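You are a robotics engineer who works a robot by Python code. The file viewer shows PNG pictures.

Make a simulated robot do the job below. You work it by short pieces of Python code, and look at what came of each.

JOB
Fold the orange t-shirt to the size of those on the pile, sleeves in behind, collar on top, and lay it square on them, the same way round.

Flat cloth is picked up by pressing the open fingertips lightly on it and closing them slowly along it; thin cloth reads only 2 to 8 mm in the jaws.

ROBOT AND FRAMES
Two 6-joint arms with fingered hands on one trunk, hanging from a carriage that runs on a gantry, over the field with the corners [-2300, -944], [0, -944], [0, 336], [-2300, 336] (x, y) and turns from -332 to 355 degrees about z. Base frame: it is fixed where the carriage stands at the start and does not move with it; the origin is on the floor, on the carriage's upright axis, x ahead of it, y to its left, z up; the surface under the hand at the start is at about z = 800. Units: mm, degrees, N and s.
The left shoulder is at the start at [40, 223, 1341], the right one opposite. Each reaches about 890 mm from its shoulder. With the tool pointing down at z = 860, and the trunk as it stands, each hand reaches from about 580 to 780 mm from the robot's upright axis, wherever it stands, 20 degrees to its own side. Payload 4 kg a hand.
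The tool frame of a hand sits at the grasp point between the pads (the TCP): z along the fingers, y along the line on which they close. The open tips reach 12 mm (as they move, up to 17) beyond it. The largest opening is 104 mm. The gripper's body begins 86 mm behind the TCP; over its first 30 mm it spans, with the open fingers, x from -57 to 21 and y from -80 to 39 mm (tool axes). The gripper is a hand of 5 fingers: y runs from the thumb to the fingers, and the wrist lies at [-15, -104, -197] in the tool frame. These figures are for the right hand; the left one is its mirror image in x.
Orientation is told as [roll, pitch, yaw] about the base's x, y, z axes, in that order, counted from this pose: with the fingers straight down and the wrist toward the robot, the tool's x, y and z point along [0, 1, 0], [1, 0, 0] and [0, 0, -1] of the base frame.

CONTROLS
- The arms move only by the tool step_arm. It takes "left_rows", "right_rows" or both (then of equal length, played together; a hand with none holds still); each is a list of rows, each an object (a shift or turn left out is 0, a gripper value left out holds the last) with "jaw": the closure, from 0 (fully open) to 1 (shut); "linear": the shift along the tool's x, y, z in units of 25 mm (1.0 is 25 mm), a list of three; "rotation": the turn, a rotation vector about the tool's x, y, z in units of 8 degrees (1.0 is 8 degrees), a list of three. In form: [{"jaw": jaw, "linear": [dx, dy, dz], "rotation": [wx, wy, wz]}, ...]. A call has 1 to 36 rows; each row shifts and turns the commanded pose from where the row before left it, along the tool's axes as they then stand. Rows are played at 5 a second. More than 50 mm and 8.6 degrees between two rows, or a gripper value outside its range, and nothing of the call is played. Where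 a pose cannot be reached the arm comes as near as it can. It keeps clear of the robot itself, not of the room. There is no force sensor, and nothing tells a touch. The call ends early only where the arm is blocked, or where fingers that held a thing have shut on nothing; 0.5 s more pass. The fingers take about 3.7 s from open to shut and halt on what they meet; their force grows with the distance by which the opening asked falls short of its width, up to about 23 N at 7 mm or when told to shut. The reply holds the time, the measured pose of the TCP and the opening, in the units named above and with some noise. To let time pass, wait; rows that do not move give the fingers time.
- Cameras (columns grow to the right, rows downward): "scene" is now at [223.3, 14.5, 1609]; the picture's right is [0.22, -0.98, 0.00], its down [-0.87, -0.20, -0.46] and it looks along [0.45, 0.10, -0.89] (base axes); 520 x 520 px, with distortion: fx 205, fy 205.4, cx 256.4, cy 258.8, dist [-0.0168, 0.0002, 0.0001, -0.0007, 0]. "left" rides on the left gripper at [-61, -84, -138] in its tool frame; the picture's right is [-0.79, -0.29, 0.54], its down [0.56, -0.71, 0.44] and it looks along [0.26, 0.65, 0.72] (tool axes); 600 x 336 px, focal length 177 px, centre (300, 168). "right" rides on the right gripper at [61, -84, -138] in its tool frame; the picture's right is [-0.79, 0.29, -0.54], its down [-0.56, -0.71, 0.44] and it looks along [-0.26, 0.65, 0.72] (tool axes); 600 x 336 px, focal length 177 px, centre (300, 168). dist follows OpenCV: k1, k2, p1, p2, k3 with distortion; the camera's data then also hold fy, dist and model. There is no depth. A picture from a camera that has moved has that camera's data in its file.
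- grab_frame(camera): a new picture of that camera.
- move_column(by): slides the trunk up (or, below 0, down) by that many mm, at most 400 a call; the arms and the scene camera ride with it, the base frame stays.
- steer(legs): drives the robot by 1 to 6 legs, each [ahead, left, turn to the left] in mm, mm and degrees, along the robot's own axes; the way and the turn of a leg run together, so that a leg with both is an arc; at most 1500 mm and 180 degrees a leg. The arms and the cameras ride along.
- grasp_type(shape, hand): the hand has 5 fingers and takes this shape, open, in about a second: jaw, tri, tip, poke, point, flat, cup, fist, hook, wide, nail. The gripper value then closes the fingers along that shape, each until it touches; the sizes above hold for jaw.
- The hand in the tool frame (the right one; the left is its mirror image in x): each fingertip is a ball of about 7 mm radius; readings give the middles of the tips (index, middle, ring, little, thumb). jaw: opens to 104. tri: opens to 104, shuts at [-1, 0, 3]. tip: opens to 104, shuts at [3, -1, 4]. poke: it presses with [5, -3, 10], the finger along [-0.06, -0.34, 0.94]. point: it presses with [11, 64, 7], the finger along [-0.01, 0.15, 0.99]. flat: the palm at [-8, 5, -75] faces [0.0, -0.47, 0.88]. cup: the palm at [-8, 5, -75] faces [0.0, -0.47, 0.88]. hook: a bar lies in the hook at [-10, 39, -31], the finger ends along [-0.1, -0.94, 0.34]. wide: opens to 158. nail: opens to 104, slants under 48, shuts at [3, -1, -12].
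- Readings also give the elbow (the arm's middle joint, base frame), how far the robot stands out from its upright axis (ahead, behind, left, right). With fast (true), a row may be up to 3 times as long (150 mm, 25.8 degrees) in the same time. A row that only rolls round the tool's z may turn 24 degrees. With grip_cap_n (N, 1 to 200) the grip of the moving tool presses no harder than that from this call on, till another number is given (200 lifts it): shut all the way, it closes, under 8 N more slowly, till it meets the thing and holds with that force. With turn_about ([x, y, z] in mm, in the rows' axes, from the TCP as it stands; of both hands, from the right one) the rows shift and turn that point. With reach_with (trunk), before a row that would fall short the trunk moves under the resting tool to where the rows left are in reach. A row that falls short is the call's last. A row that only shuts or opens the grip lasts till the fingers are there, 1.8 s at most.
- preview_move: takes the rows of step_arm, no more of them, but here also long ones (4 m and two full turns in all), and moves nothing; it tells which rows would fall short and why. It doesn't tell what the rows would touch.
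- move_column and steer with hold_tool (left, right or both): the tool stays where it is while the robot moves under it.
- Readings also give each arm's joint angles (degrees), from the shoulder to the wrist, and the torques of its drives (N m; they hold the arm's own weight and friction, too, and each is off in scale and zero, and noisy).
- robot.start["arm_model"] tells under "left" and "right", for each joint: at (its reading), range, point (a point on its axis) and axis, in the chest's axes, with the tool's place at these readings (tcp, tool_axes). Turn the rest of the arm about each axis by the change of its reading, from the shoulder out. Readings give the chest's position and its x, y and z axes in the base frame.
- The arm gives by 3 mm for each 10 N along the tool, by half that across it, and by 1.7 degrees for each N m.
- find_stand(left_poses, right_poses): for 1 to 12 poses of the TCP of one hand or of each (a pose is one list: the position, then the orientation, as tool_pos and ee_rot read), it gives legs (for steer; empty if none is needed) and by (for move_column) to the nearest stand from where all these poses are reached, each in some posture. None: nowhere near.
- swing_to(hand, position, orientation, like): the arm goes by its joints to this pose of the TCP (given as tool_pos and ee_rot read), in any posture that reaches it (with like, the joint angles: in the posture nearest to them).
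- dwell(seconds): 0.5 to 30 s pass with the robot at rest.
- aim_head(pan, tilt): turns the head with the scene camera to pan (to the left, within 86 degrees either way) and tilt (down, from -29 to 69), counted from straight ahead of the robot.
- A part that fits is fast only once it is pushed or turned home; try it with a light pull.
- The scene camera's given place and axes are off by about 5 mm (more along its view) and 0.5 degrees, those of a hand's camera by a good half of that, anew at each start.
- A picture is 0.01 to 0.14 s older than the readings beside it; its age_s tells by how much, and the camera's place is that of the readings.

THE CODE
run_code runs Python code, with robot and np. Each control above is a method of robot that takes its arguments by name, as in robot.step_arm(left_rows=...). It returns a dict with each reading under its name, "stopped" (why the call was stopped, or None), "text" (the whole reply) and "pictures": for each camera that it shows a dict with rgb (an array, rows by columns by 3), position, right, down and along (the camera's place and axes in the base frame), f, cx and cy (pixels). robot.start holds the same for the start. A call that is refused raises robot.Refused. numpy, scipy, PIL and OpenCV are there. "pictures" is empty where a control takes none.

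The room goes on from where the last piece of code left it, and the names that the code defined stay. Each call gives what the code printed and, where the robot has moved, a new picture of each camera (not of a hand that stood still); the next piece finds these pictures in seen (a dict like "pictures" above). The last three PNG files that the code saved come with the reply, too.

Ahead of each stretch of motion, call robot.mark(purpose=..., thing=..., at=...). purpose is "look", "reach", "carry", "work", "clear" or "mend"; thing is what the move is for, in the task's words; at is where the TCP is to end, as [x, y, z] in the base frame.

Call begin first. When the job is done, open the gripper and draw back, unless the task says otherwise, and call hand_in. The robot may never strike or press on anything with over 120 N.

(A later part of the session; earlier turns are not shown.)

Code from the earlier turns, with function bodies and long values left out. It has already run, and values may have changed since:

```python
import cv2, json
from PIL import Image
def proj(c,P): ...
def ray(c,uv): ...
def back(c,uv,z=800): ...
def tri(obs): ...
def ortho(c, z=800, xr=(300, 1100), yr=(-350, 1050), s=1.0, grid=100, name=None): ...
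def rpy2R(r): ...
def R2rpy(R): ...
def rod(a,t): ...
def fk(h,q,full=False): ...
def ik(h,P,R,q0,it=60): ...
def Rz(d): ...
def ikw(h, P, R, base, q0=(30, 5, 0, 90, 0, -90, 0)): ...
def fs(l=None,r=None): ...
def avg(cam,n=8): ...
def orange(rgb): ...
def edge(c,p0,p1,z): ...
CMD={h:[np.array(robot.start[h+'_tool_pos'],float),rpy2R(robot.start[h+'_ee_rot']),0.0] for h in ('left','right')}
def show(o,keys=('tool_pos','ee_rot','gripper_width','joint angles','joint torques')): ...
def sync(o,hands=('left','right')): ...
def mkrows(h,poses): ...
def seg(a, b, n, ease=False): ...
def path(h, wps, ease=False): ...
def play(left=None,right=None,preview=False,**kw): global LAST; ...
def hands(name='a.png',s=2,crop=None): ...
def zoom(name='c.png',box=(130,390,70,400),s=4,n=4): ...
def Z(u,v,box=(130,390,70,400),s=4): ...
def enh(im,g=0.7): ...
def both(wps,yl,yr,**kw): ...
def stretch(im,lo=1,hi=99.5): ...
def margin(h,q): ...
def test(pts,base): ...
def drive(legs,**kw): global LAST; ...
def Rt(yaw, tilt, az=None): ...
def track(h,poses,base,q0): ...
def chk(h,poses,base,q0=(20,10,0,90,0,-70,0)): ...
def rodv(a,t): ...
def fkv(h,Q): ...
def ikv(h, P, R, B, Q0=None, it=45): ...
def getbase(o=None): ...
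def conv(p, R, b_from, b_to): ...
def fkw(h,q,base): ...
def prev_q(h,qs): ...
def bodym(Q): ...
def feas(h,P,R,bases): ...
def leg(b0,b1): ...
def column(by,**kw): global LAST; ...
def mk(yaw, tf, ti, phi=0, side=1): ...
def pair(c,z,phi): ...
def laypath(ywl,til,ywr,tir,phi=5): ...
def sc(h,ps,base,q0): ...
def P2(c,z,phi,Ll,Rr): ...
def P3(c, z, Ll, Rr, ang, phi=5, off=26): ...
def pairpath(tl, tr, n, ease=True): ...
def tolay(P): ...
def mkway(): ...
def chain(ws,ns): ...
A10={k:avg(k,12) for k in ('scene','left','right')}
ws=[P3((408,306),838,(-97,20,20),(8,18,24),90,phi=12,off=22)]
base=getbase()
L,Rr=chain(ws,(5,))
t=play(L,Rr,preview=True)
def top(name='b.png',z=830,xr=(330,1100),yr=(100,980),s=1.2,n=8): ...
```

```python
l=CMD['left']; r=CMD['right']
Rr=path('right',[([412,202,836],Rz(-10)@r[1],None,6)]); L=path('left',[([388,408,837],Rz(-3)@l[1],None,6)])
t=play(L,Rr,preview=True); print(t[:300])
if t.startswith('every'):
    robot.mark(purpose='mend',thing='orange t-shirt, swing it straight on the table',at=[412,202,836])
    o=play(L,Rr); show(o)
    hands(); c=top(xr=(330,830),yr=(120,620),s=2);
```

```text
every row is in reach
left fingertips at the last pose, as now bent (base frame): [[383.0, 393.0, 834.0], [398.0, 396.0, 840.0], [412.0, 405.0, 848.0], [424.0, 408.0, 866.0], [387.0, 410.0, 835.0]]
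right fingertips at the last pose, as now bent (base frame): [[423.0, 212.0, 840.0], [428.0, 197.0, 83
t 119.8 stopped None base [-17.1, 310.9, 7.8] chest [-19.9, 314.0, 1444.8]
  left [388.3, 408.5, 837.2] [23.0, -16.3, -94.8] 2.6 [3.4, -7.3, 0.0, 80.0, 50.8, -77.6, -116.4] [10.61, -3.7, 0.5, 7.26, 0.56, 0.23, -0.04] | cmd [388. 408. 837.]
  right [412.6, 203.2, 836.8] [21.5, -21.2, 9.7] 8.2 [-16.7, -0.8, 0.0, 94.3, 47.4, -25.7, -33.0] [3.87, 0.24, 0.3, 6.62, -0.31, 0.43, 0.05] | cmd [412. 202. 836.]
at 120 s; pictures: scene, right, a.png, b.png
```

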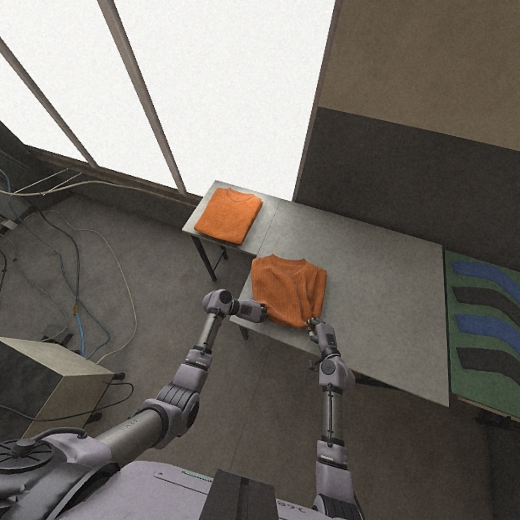

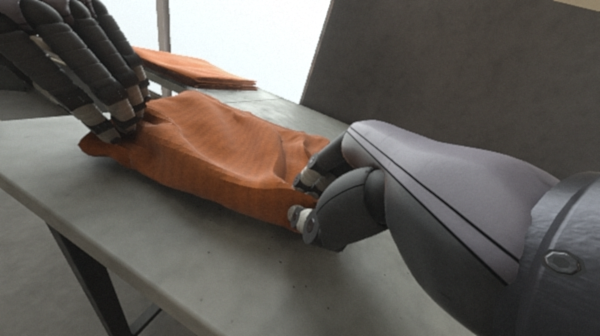

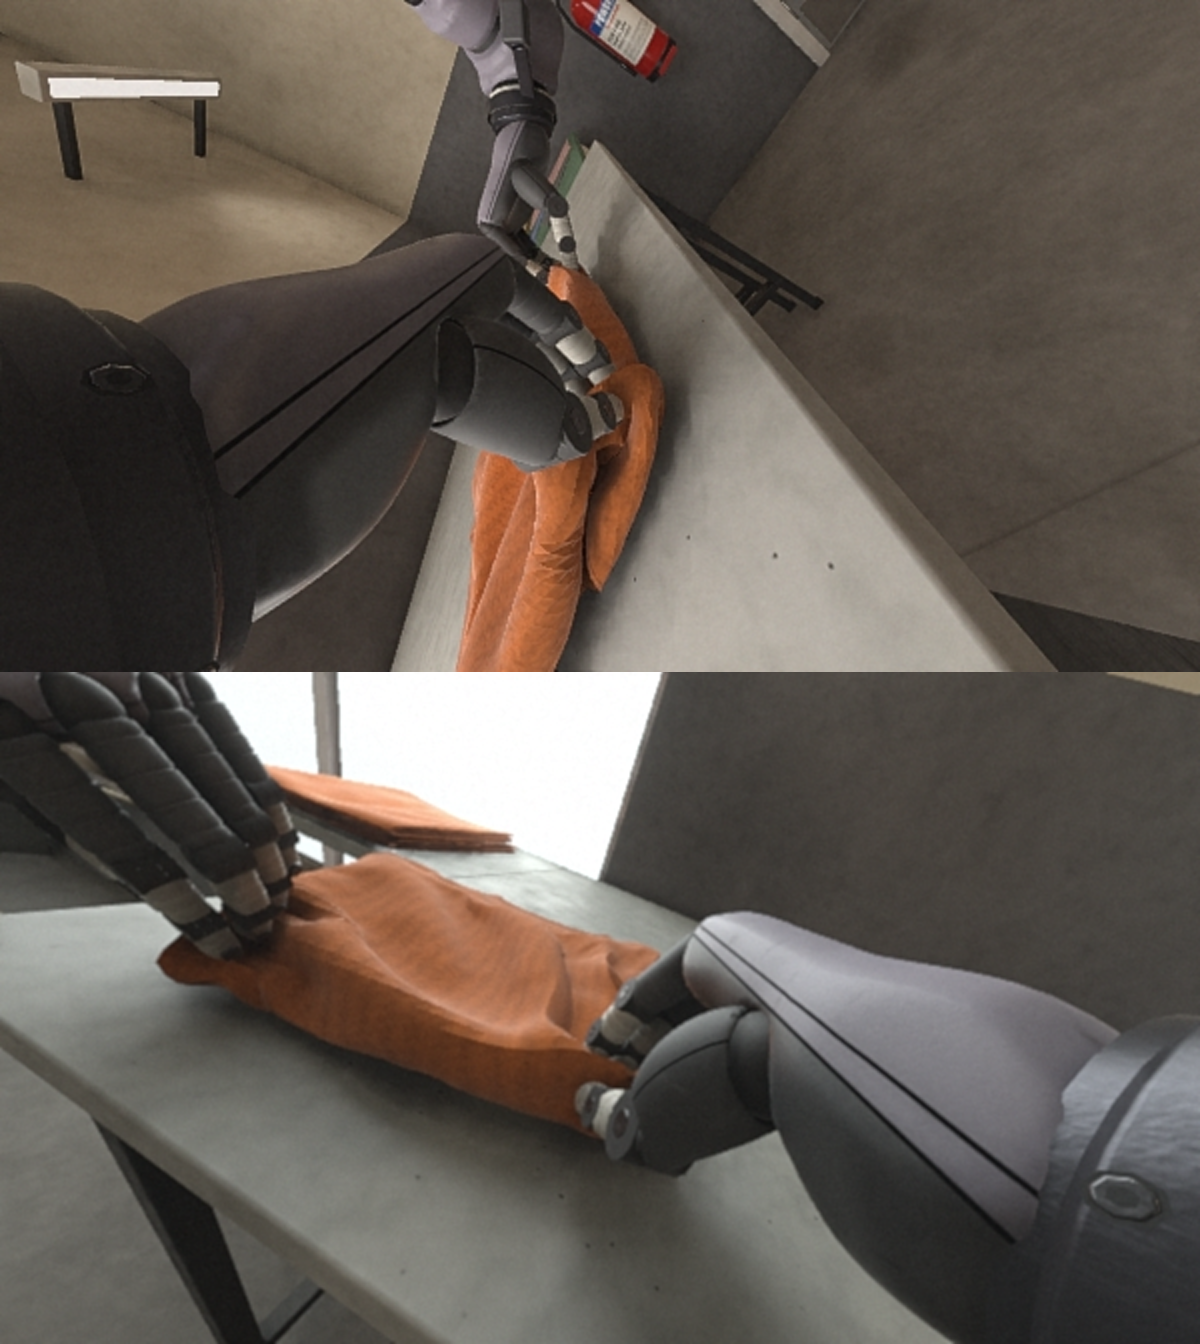

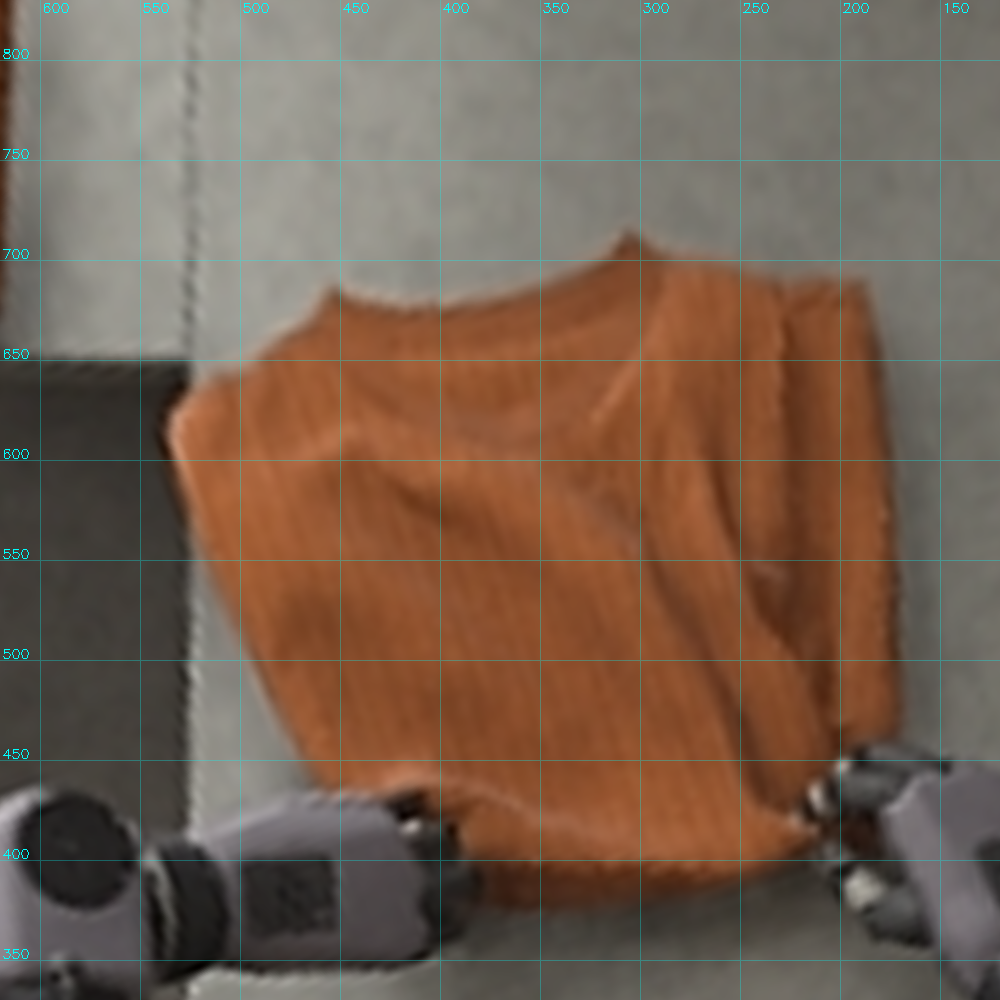

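```python
robot.mark(purpose='clear',thing='orange t-shirt, half fold',at=[470,530,960])
def backoff(h,d,up=0): return CMD[h][0]-CMD[h][1][:,2]*d+np.array([0,0,up])
L=path('left',[(backoff('left',3,3),None,0.72,6),(backoff('left',45,15),None,0.6,3),([470,540,975],Rt(-35,5),0.55,10)])
Rr=path('right',[(backoff('right',3,6),None,0.68,6),(backoff('right',45,20),None,0.6,3),([490,160,975],Rt(20,5),0.55,10)])
t=play(L,Rr,preview=True); print(t[:300])
if t.startswith('every'):
    o=play(L,Rr); show(o)
    hands(); c=top(xr=(330,830),yr=(120,620),s=2);
```

```text
every row is in reach
left fingertips at the last pose, as now bent (base frame): [[478.0, 526.0, 971.0], [486.0, 542.0, 971.0], [489.0, 559.0, 975.0], [499.0, 574.0, 987.0], [469.0, 539.0, 974.0]]
right fingertips at the last pose, as now bent (base frame): [[501.0, 171.0, 973.0], [506.0, 155.0, 97
t 124.1 stopped None base [-17.0, 310.9, 7.8] chest [-20.0, 314.0, 1444.7]
  left [470.4, 540.6, 975.2] [0.0, -4.8, -35.1] 46.5 [9.9, -4.7, 0.0, 100.4, 23.0, -78.8, -41.3] [12.98, -2.58, 0.59, 8.27, -0.16, 0.8, -0.08] | cmd [470. 540. 975.]
  right [490.6, 160.1, 975.7] [0.0, -4.9, 19.8] 46.5 [-0.5, -5.1, 0.0, 109.6, 4.6, -68.2, -14.2] [8.15, -1.04, 0.26, 7.08, -0.76, 0.78, -0.01] | cmd [490. 160. 975.]
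at 124 s; pictures: scene, right, left, a.png, b.png
```

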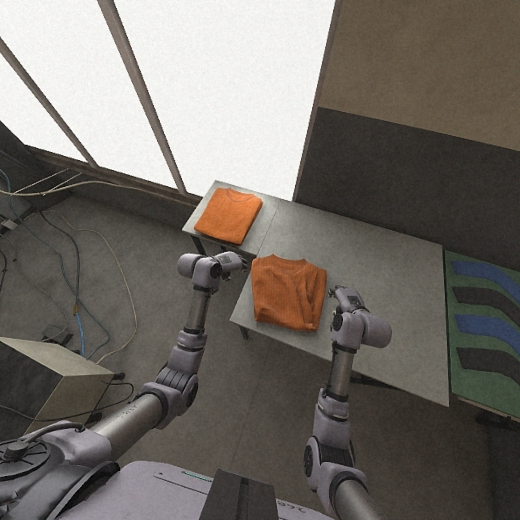

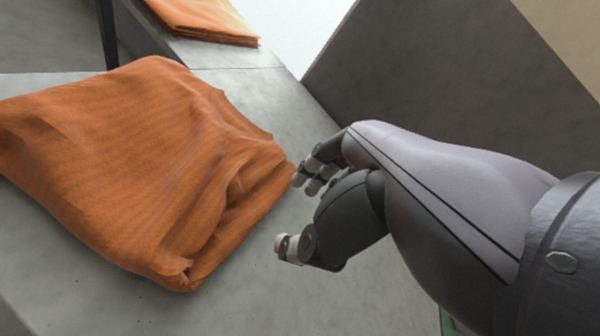

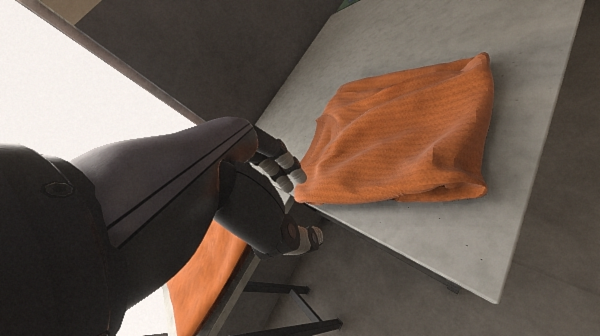

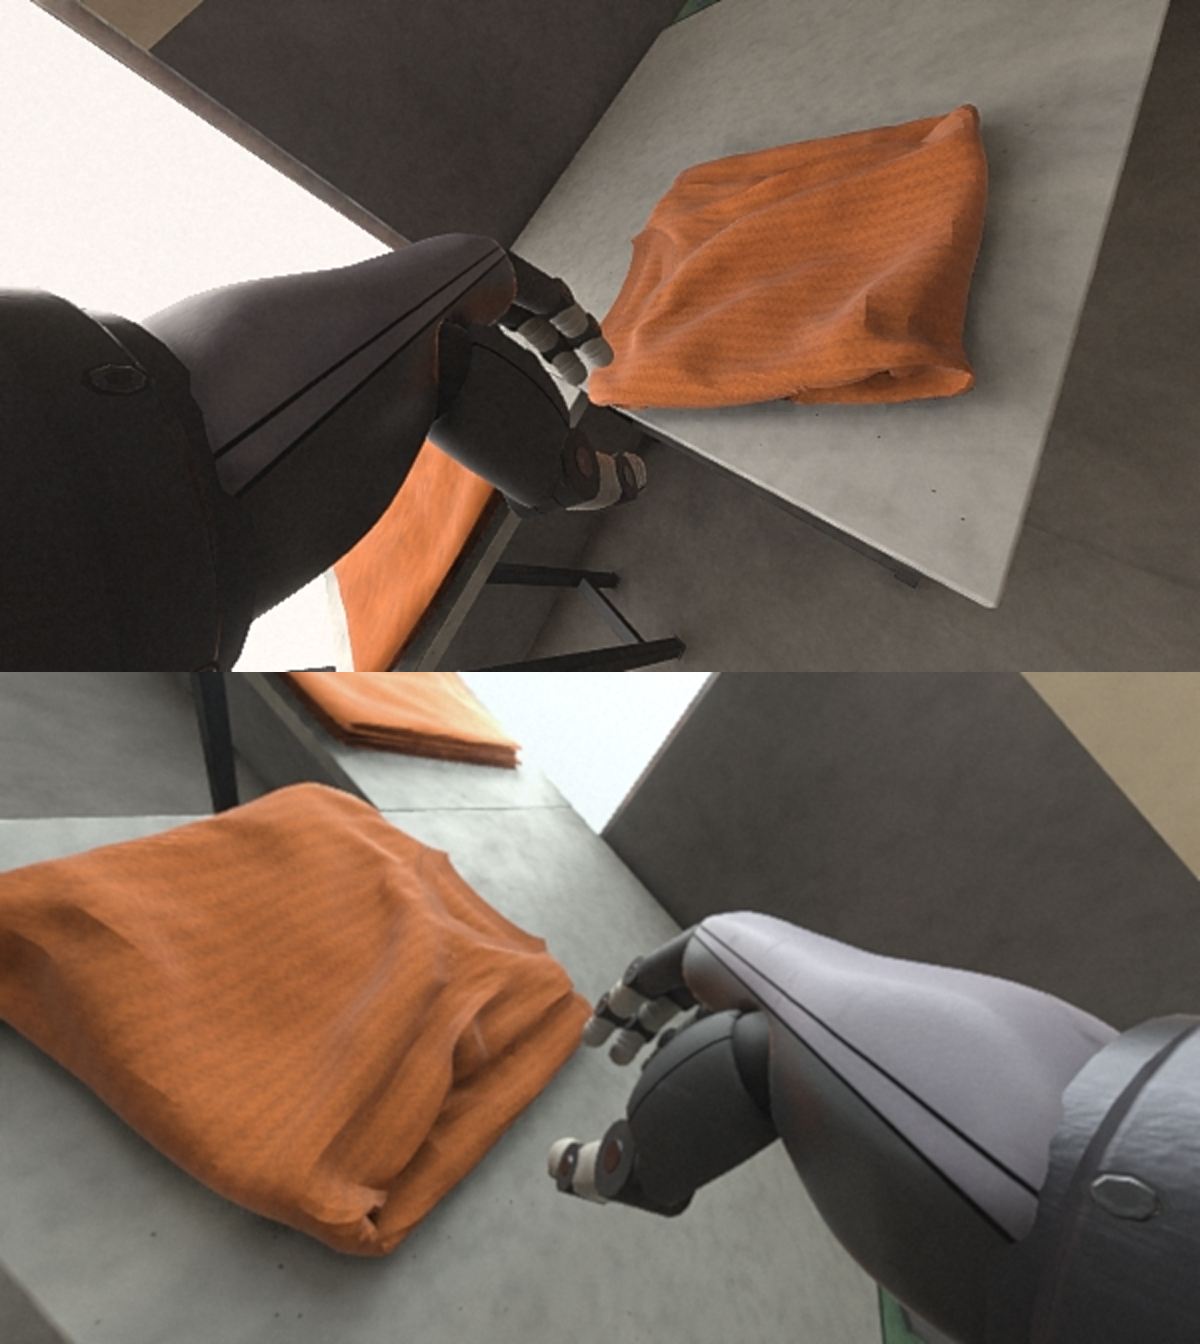

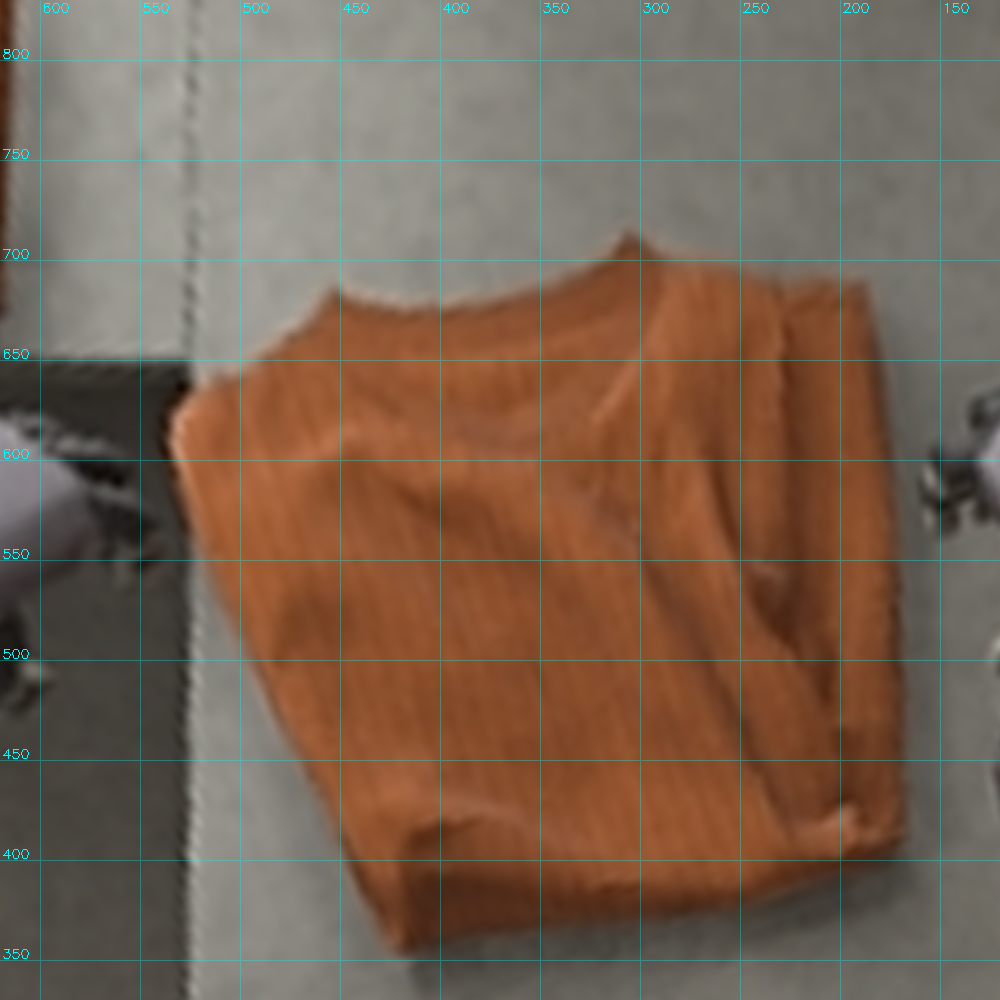

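```python
A11={k:avg(k,12) for k in ('scene','left','right')}
Image.fromarray(stretch(cv2.resize(A11['left']['rgb'][40:220,280:510],None,fx=5.5,fy=5.5,interpolation=cv2.INTER_CUBIC))).save('a.png')
Image.fromarray(stretch(cv2.resize(A11['right']['rgb'][45:305,0:310],None,fx=4.2,fy=4.2,interpolation=cv2.INTER_CUBIC))).save('b.png')
def S(x,y,z=830,c=None): return proj(c or A11['scene'],np.array([x,y,z],float))
print('R peak',tri([(A11['scene'],S(713,305)),(A11['right'],(272.5,133.5)),(A11['left'],(316,120))]))
print('L peak',tri([(A11['scene'],S(686,453)),(A11['right'],(223.5,90))]))
print('hem R',tri([(A11['scene'],S(689,189)),(A11['right'],(297,168)),(A11['left'],(342,86))]))
print('D',tri([(A11['scene'],S(408,170)),(A11['right'],(193,291)),(A11['left'],(486,53))]))
print('B',tri([(A11['scene'],S(355,420)),(A11['left'],(485,192))]))
print('L shoulder',tri([(A11['scene'],S(618,535)),(A11['right'],(155,56)),(A11['left'],(295,199))]))
rows=[]
for z in (815,840):
    rows.append(np.hstack([ortho(A11[k],z=z,xr=(340,740),yr=(150,570),s=1.1,grid=50) for k in ('scene','left','right')]))
Image.fromarray(np.vstack(rows)).save('c.png')
```

```text
R peak (array([732.4, 302.1, 803. ]), [array([ 0.4, -0.5]), array([-0.7, -0.6]), array([1. , 0.1])])
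L peak (array([701.1, 455.7, 803.4]), [array([ 0.1, -0.1]), array([-0.2, -0. ])])
hem R (array([698. , 188.4, 817.7]), [array([-0.3, -0.5]), array([-0.1,  0.5]), array([ 0.5, -0.4])])
D (array([411.8, 163.3, 822.5]), [array([ 1.3, -0. ]), array([-2.1, -3.1]), array([1.6, 0.5])])
B (array([357.9, 419.2, 829.7]), [array([ 0.4, -0.6]), array([3. , 1.5])])
L shoulder (array([607.2, 534. , 834.5]), [array([-0.6,  1.5]), array([ 7.4, -3.3]), array([3.1, 2. ])])
at 124 s; pictures: a.png, b.png, c.png
```

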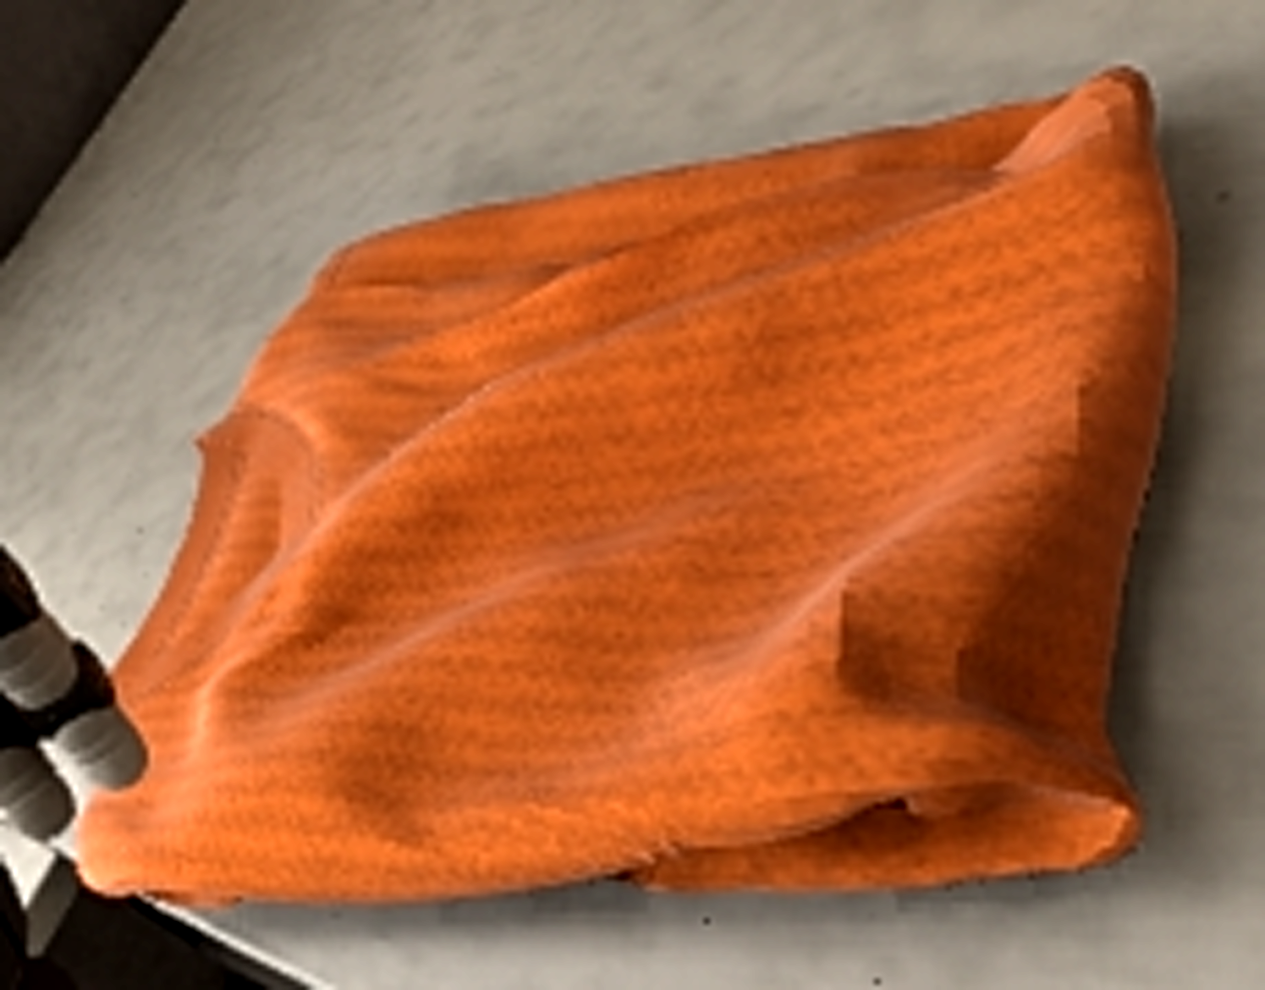

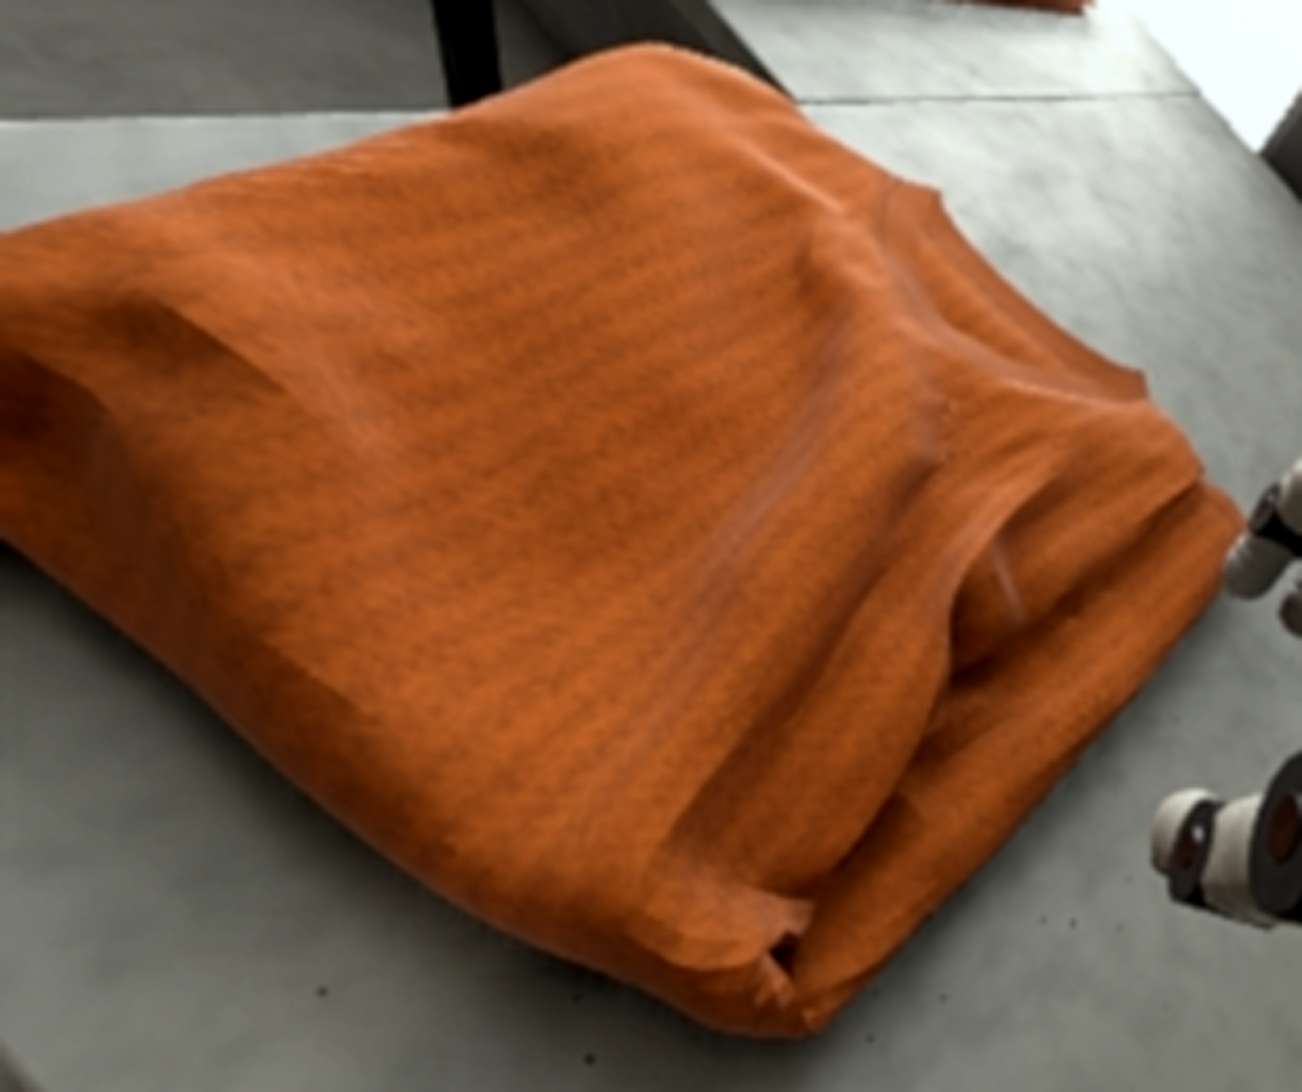

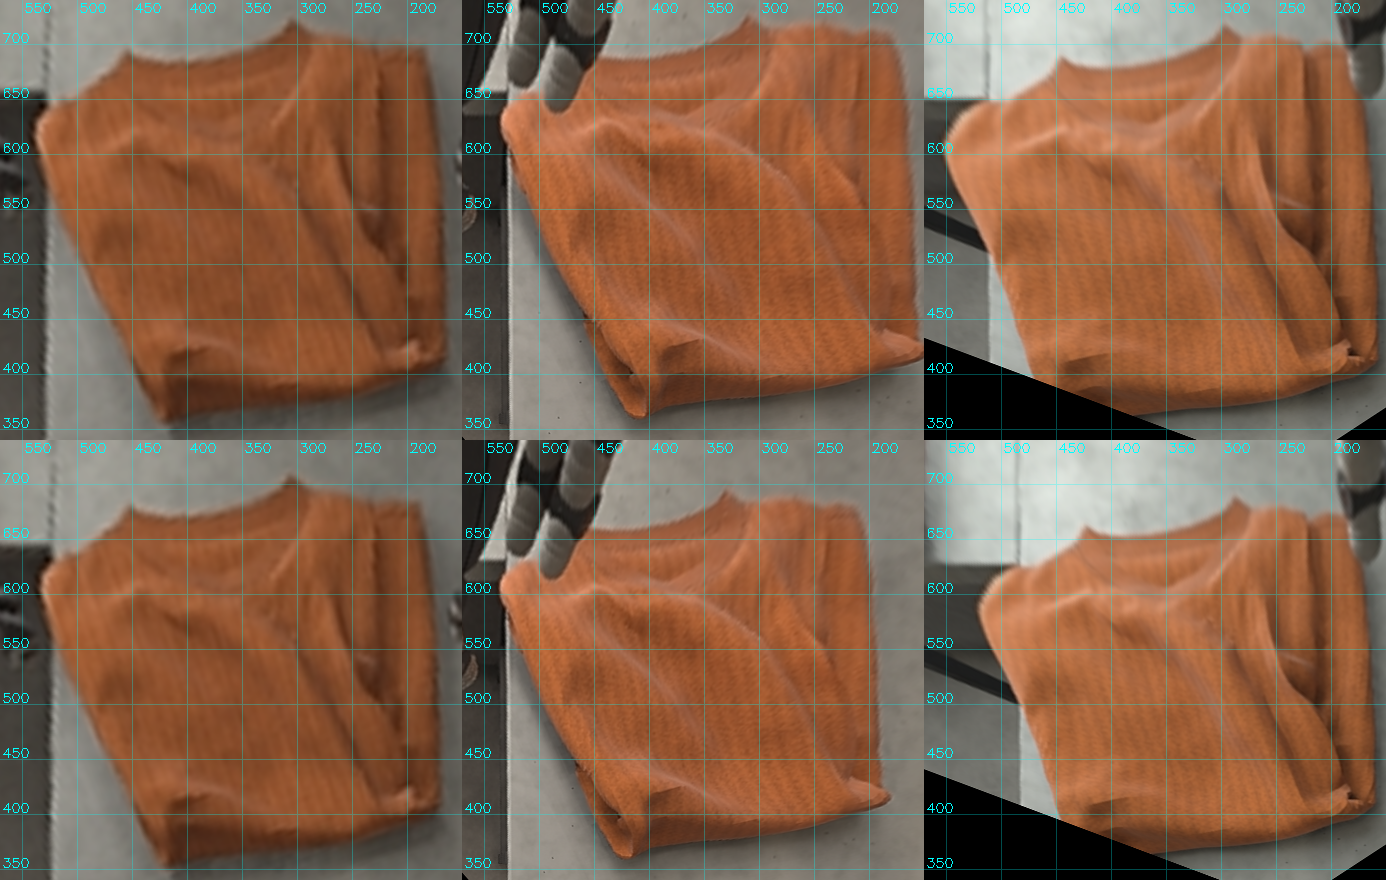

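```python
def UV(u,v,z,o=(385,292),a=12):
    return Rz(a)@np.array([u,v,0.])+np.array([o[0],o[1],z])
b=getbase()
gl=(UV(258,170,812),Rt(-70,0)); gr=(np.array([720,300,813.]),Rt(25,-4))
print(gl[0],gr[0])
for zc in (1180,1230,1280):
    base=b[:3]+(zc,)
    Ls=[gl,(UV(258,148,812),Rt(-70,0)),(UV(190,120,950),Rt(-70,0)),(UV(270,90,830),Rt(-70,0))]
    Rs=[gr,(np.array([697,290,813.]),Rt(25,-4)),(np.array([635,250,950.]),Rt(30,0)),(np.array([715,245,825.]),Rt(25,0))]
    print(zc,sc('left',Ls,base,[40,0,0,60,40,-60,-60])[0],sc('right',Rs,base,[40,0,0,60,0,-60,0])[0])
```

```text
[602.  511.9 812. ] [720. 300. 813.]
1180 [ 15.3  13.2 -16.9   9.7] [10.3  8.1  7.7 13. ]
1230 [15.5 13.6  2.  10.3] [11.   8.5  6.5 13. ]
1280 [16.8 15.2  3.  -6.6] [-11.1   9.8   5.7  13.8]
at 124 s; pictures: none, as the robot has not moved
```

```python
robot.mark(purpose='mend',thing='orange t-shirt, top half by its shoulders',at=[602,512,813])
L=path('left',[([600,515,1090],Rt(-70,0),0.42,8)],ease=True); Rr=path('right',[([715,298,1090],Rt(25,-4),0.52,8)],ease=True)
t=play(L,Rr,preview=True); print(t[:300])
if t.startswith('every'):
    o=play(L,Rr); o=column(-205); show(o)
    A12={k:avg(k,6) for k in ('scene','left','right')}
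    hands(); 
    Image.fromarray(np.hstack([ortho(A12[k],z=810,xr=(540,790),yr=(170,570),s=1.7,grid=50) for k in ('left','right')])).save('b.png')
```

```text
every row is in reach
left fingertips at the last pose, as now bent (base frame): [[603.0, 484.0, 1086.0], [620.0, 490.0, 1086.0], [638.0, 497.0, 1090.0], [658.0, 503.0, 1102.0], [590.0, 544.0, 1087.0]]
right fingertips at the last pose, as now bent (base frame): [[739.0, 317.0, 1085.0], [747.0, 301
t 129.2 stopped None base [-17.0, 310.9, 7.8] chest [-19.8, 314.0, 1240.4]
  left [601.3, 515.3, 885.8] [0.2, 0.0, -69.9] 59.1 [49.1, -5.6, 0.0, 61.0, 31.8, -97.1, -66.0] [20.39, -2.61, 0.66, 7.45, 0.06, 0.58, -0.1] | cmd [601.3 515.3 885.8]
  right [716.1, 297.8, 886.8] [0.0, 3.9, 24.7] 49.5 [54.1, -12.9, 0.0, 45.9, -3.0, -67.9, -8.4] [20.21, -2.61, 0.18, 6.88, -0.8, 0.71, 0.02] | cmd [716.1 297.8 886.8]
at 129 s; pictures: scene, right, left, a.png, b.png
```

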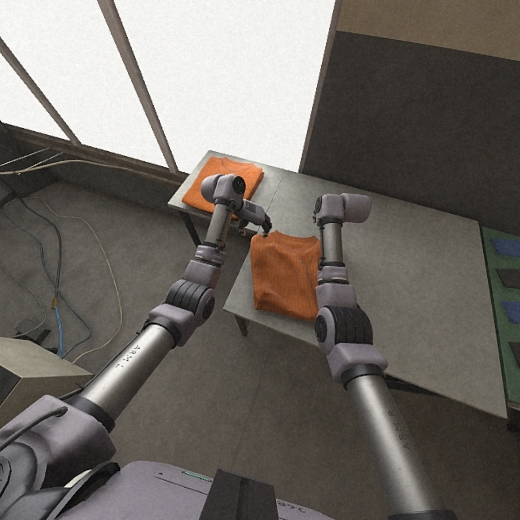

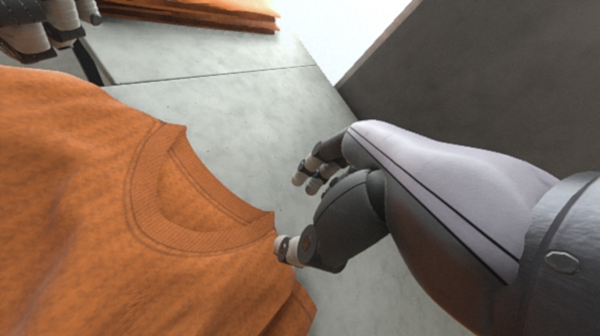

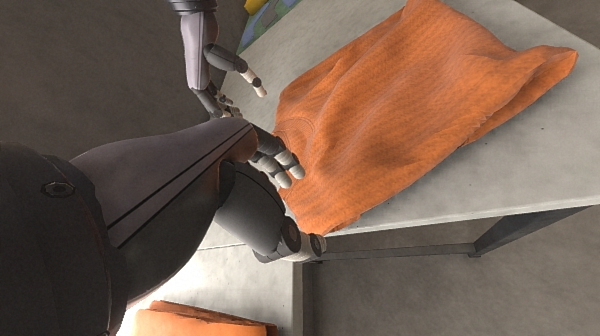

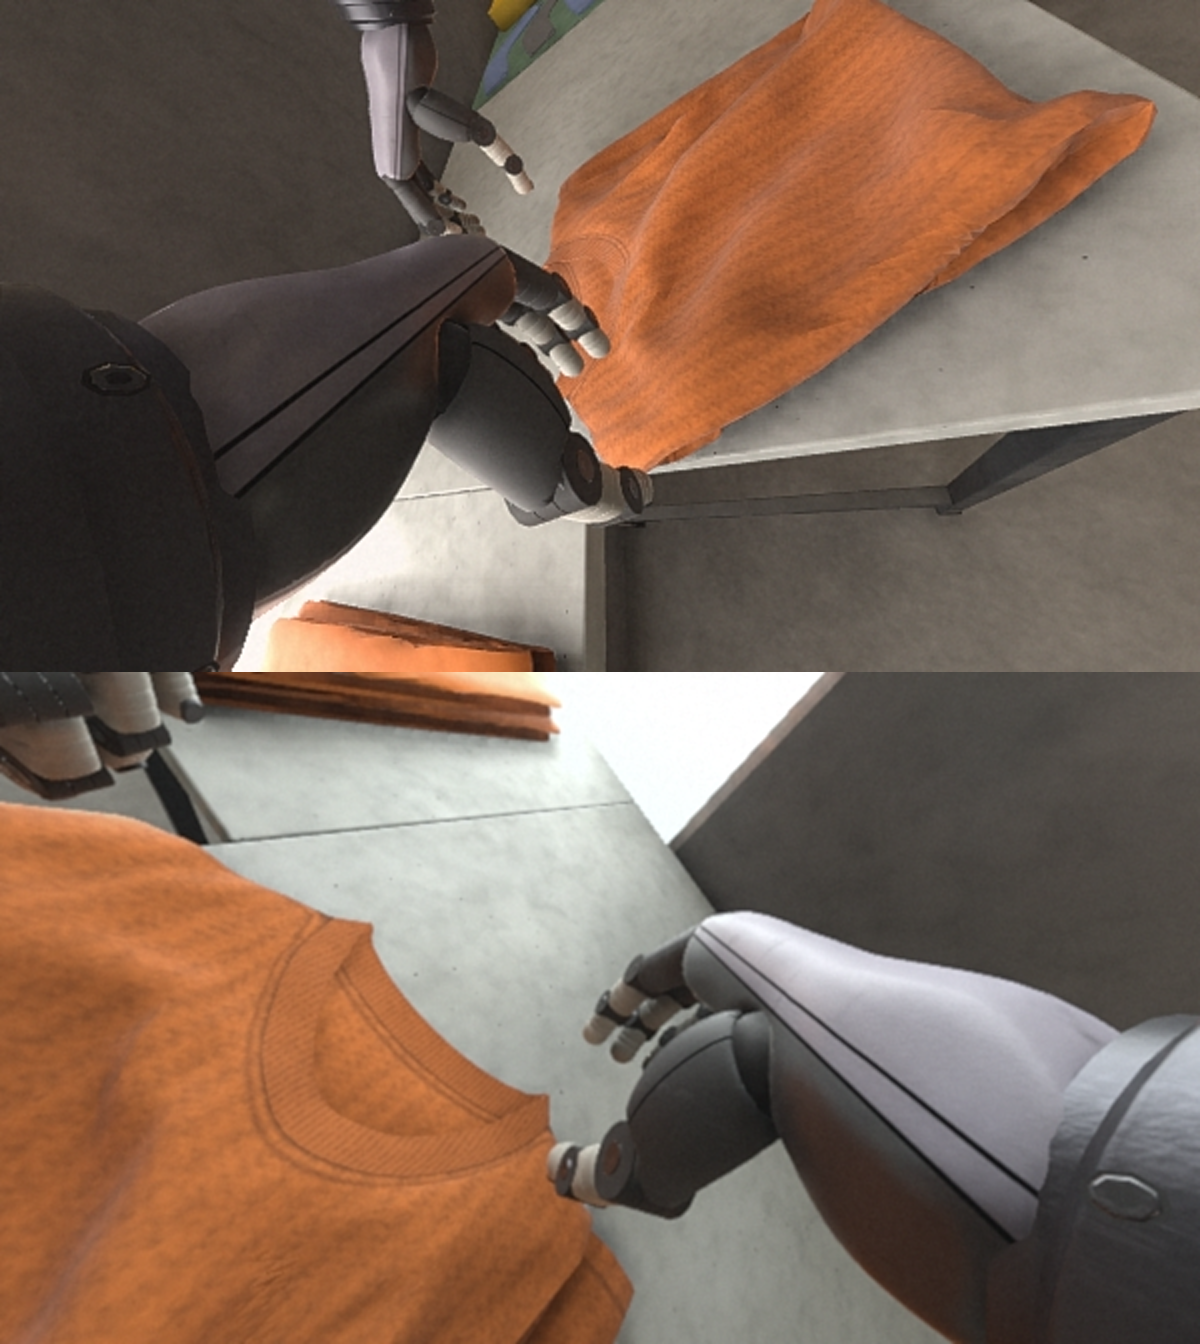

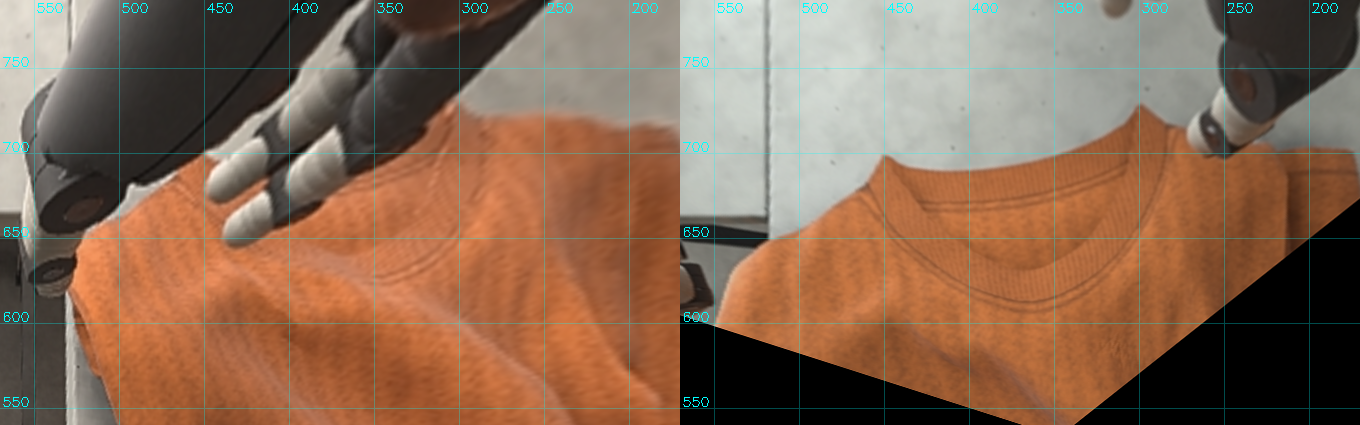

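```python
Image.fromarray(stretch(cv2.resize(A12['left']['rgb'][170:250,290:400],None,fx=11,fy=11,interpolation=cv2.INTER_CUBIC))).save('a.png')
Image.fromarray(stretch(cv2.resize(A12['left']['rgb'][30:180,420:590],None,fx=7,fy=7,interpolation=cv2.INTER_CUBIC))).save('b.png')
Image.fromarray(stretch(cv2.resize(A11['left']['rgb'][180:215,285:345],None,fx=18,fy=18,interpolation=cv2.INTER_CUBIC))).save('c.png')
print(back(A12['left'],(359,218),805),back(A12['left'],(359,218),815),back(A12['left'],(461,147),808))
```

```text
[572.  514.2 805. ] [569.3 516.9 815. ] [454.2 458.6 808. ]
at 129 s; pictures: a.png, b.png, c.png
```

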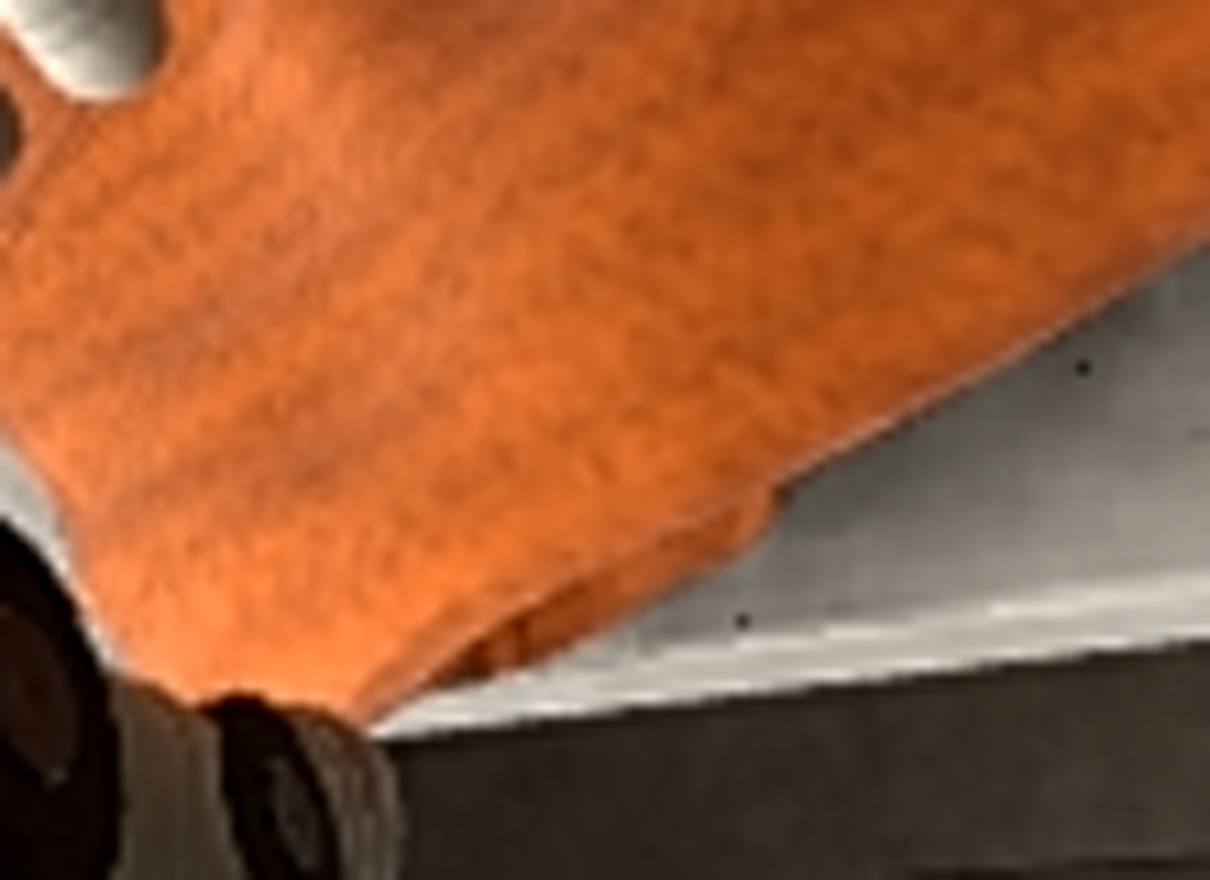

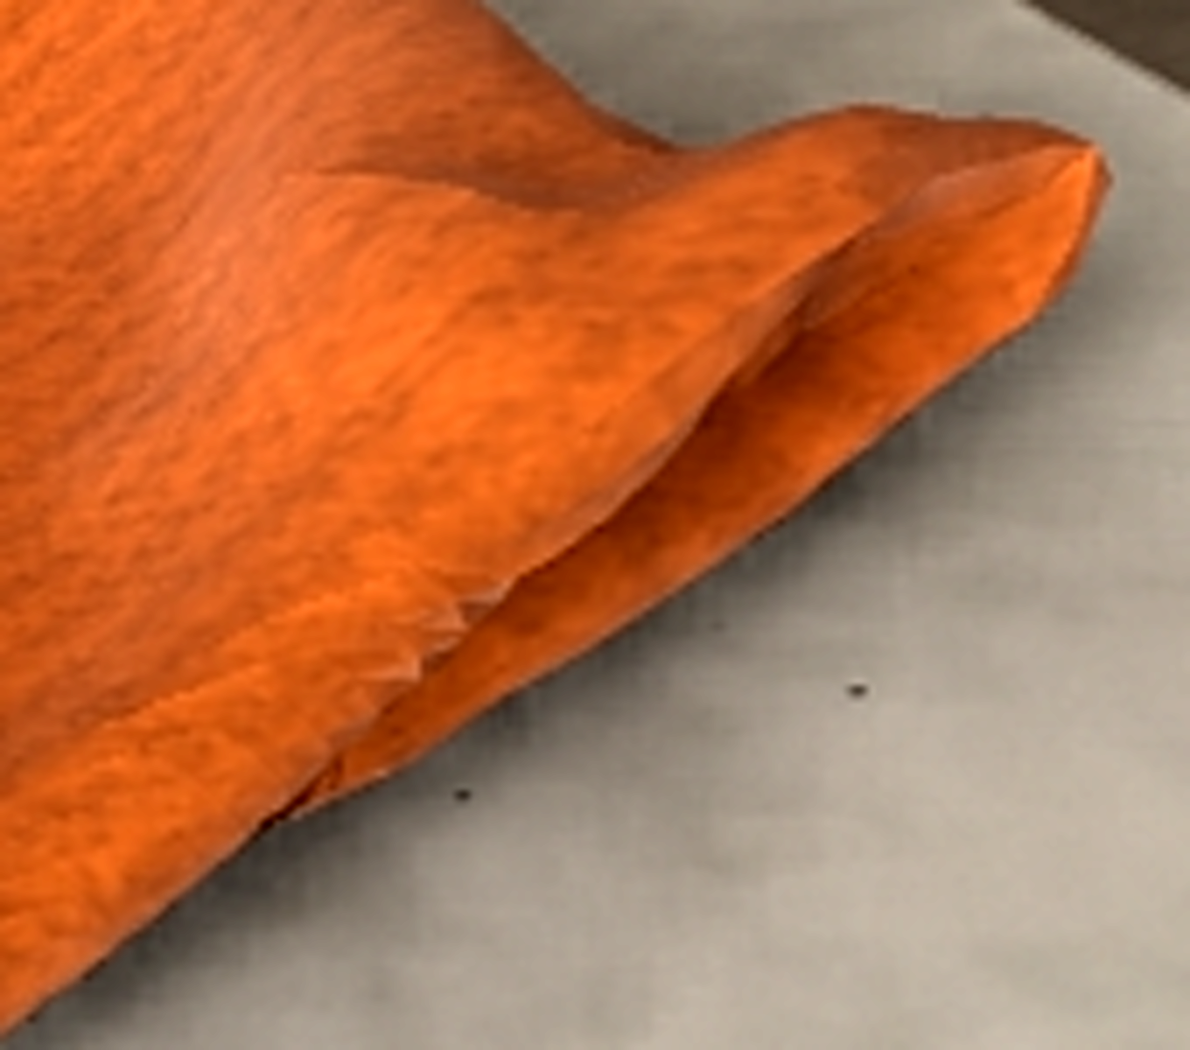

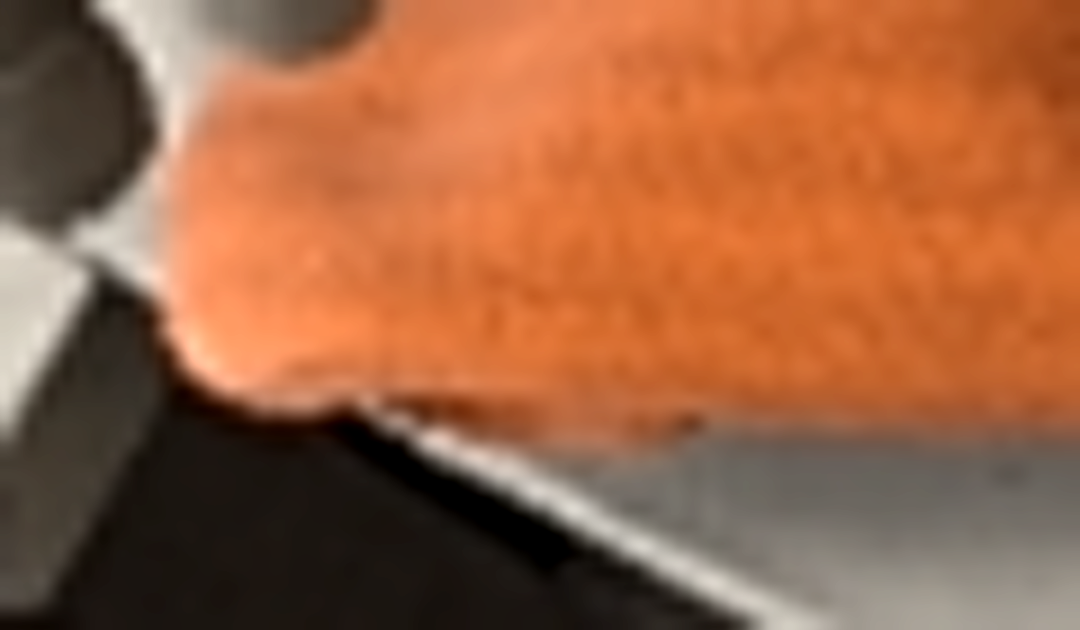

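```python
L=path('left',[([645,490,850],Rt(-53,0),0.53,4),([645,490,812.5],None,None,5)]); Rr=path('right',[([702,284,850],Rt(20,-3),0.42,4),([702,284,813],None,None,5)])
t=play(L,Rr,preview=True); print(t[:600])
if t.startswith('every'):
    o=play(L,Rr); show(o); print(o['left_fingertips'],o['right_fingertips']); hands()
```

```text
every row is in reach
left fingertips at the last pose, as now bent (base frame): [[659.0, 454.0, 807.0], [674.0, 466.0, 807.0], [689.0, 477.0, 811.0], [707.0, 490.0, 823.0], [621.0, 520.0, 808.0]]
right fingertips at the last pose, as now bent (base frame): [[729.0, 302.0, 806.0], [735.0, 285.0, 806.0], [742.0, 268.0, 810.0], [750.0, 248.0, 822.0], [671.0, 272.0, 811.0]]
t 131.6 stopped None base [-17.1, 310.9, 7.8] chest [-19.5, 314.0, 1240.5]
  left [645.3, 489.7, 814.5] [-0.1, 0.2, -53.0] 49.5 [52.9, -8.9, 0.0, 39.4, 25.3, -71.7, -58.1] [18.64, -3.37, 0.69, 6.13, -0.29, 0.59, -0.14] | cmd [645.  490.  812.5]
  right [703.1, 284.2, 814.5] [-0.1, 3.2, 20.1] 60.4 [47.7, -12.3, 0.0, 44.1, -5.9, -58.7, -4.3] [17.22, -2.33, 0.21, 5.34, -0.6, 0.51, 0.03] | cmd [702. 284. 813.]
[[-7.0, 31.1, 4.1], [10.0, 31.2, 4.3], [28.4, 31.6, 0.0], [49.9, 31.9, -12.3], [-0.5, -33.0, 3.1]] [[8.2, 37.0, 3.4], [-9.9, 37.0, 3.9], [-29.0, 36.4, 0.6], [-50.9, 38.5, -13.0], [0.4, -39.3, 2.2]]
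at 132 s; pictures: scene, right, left, a.png
```

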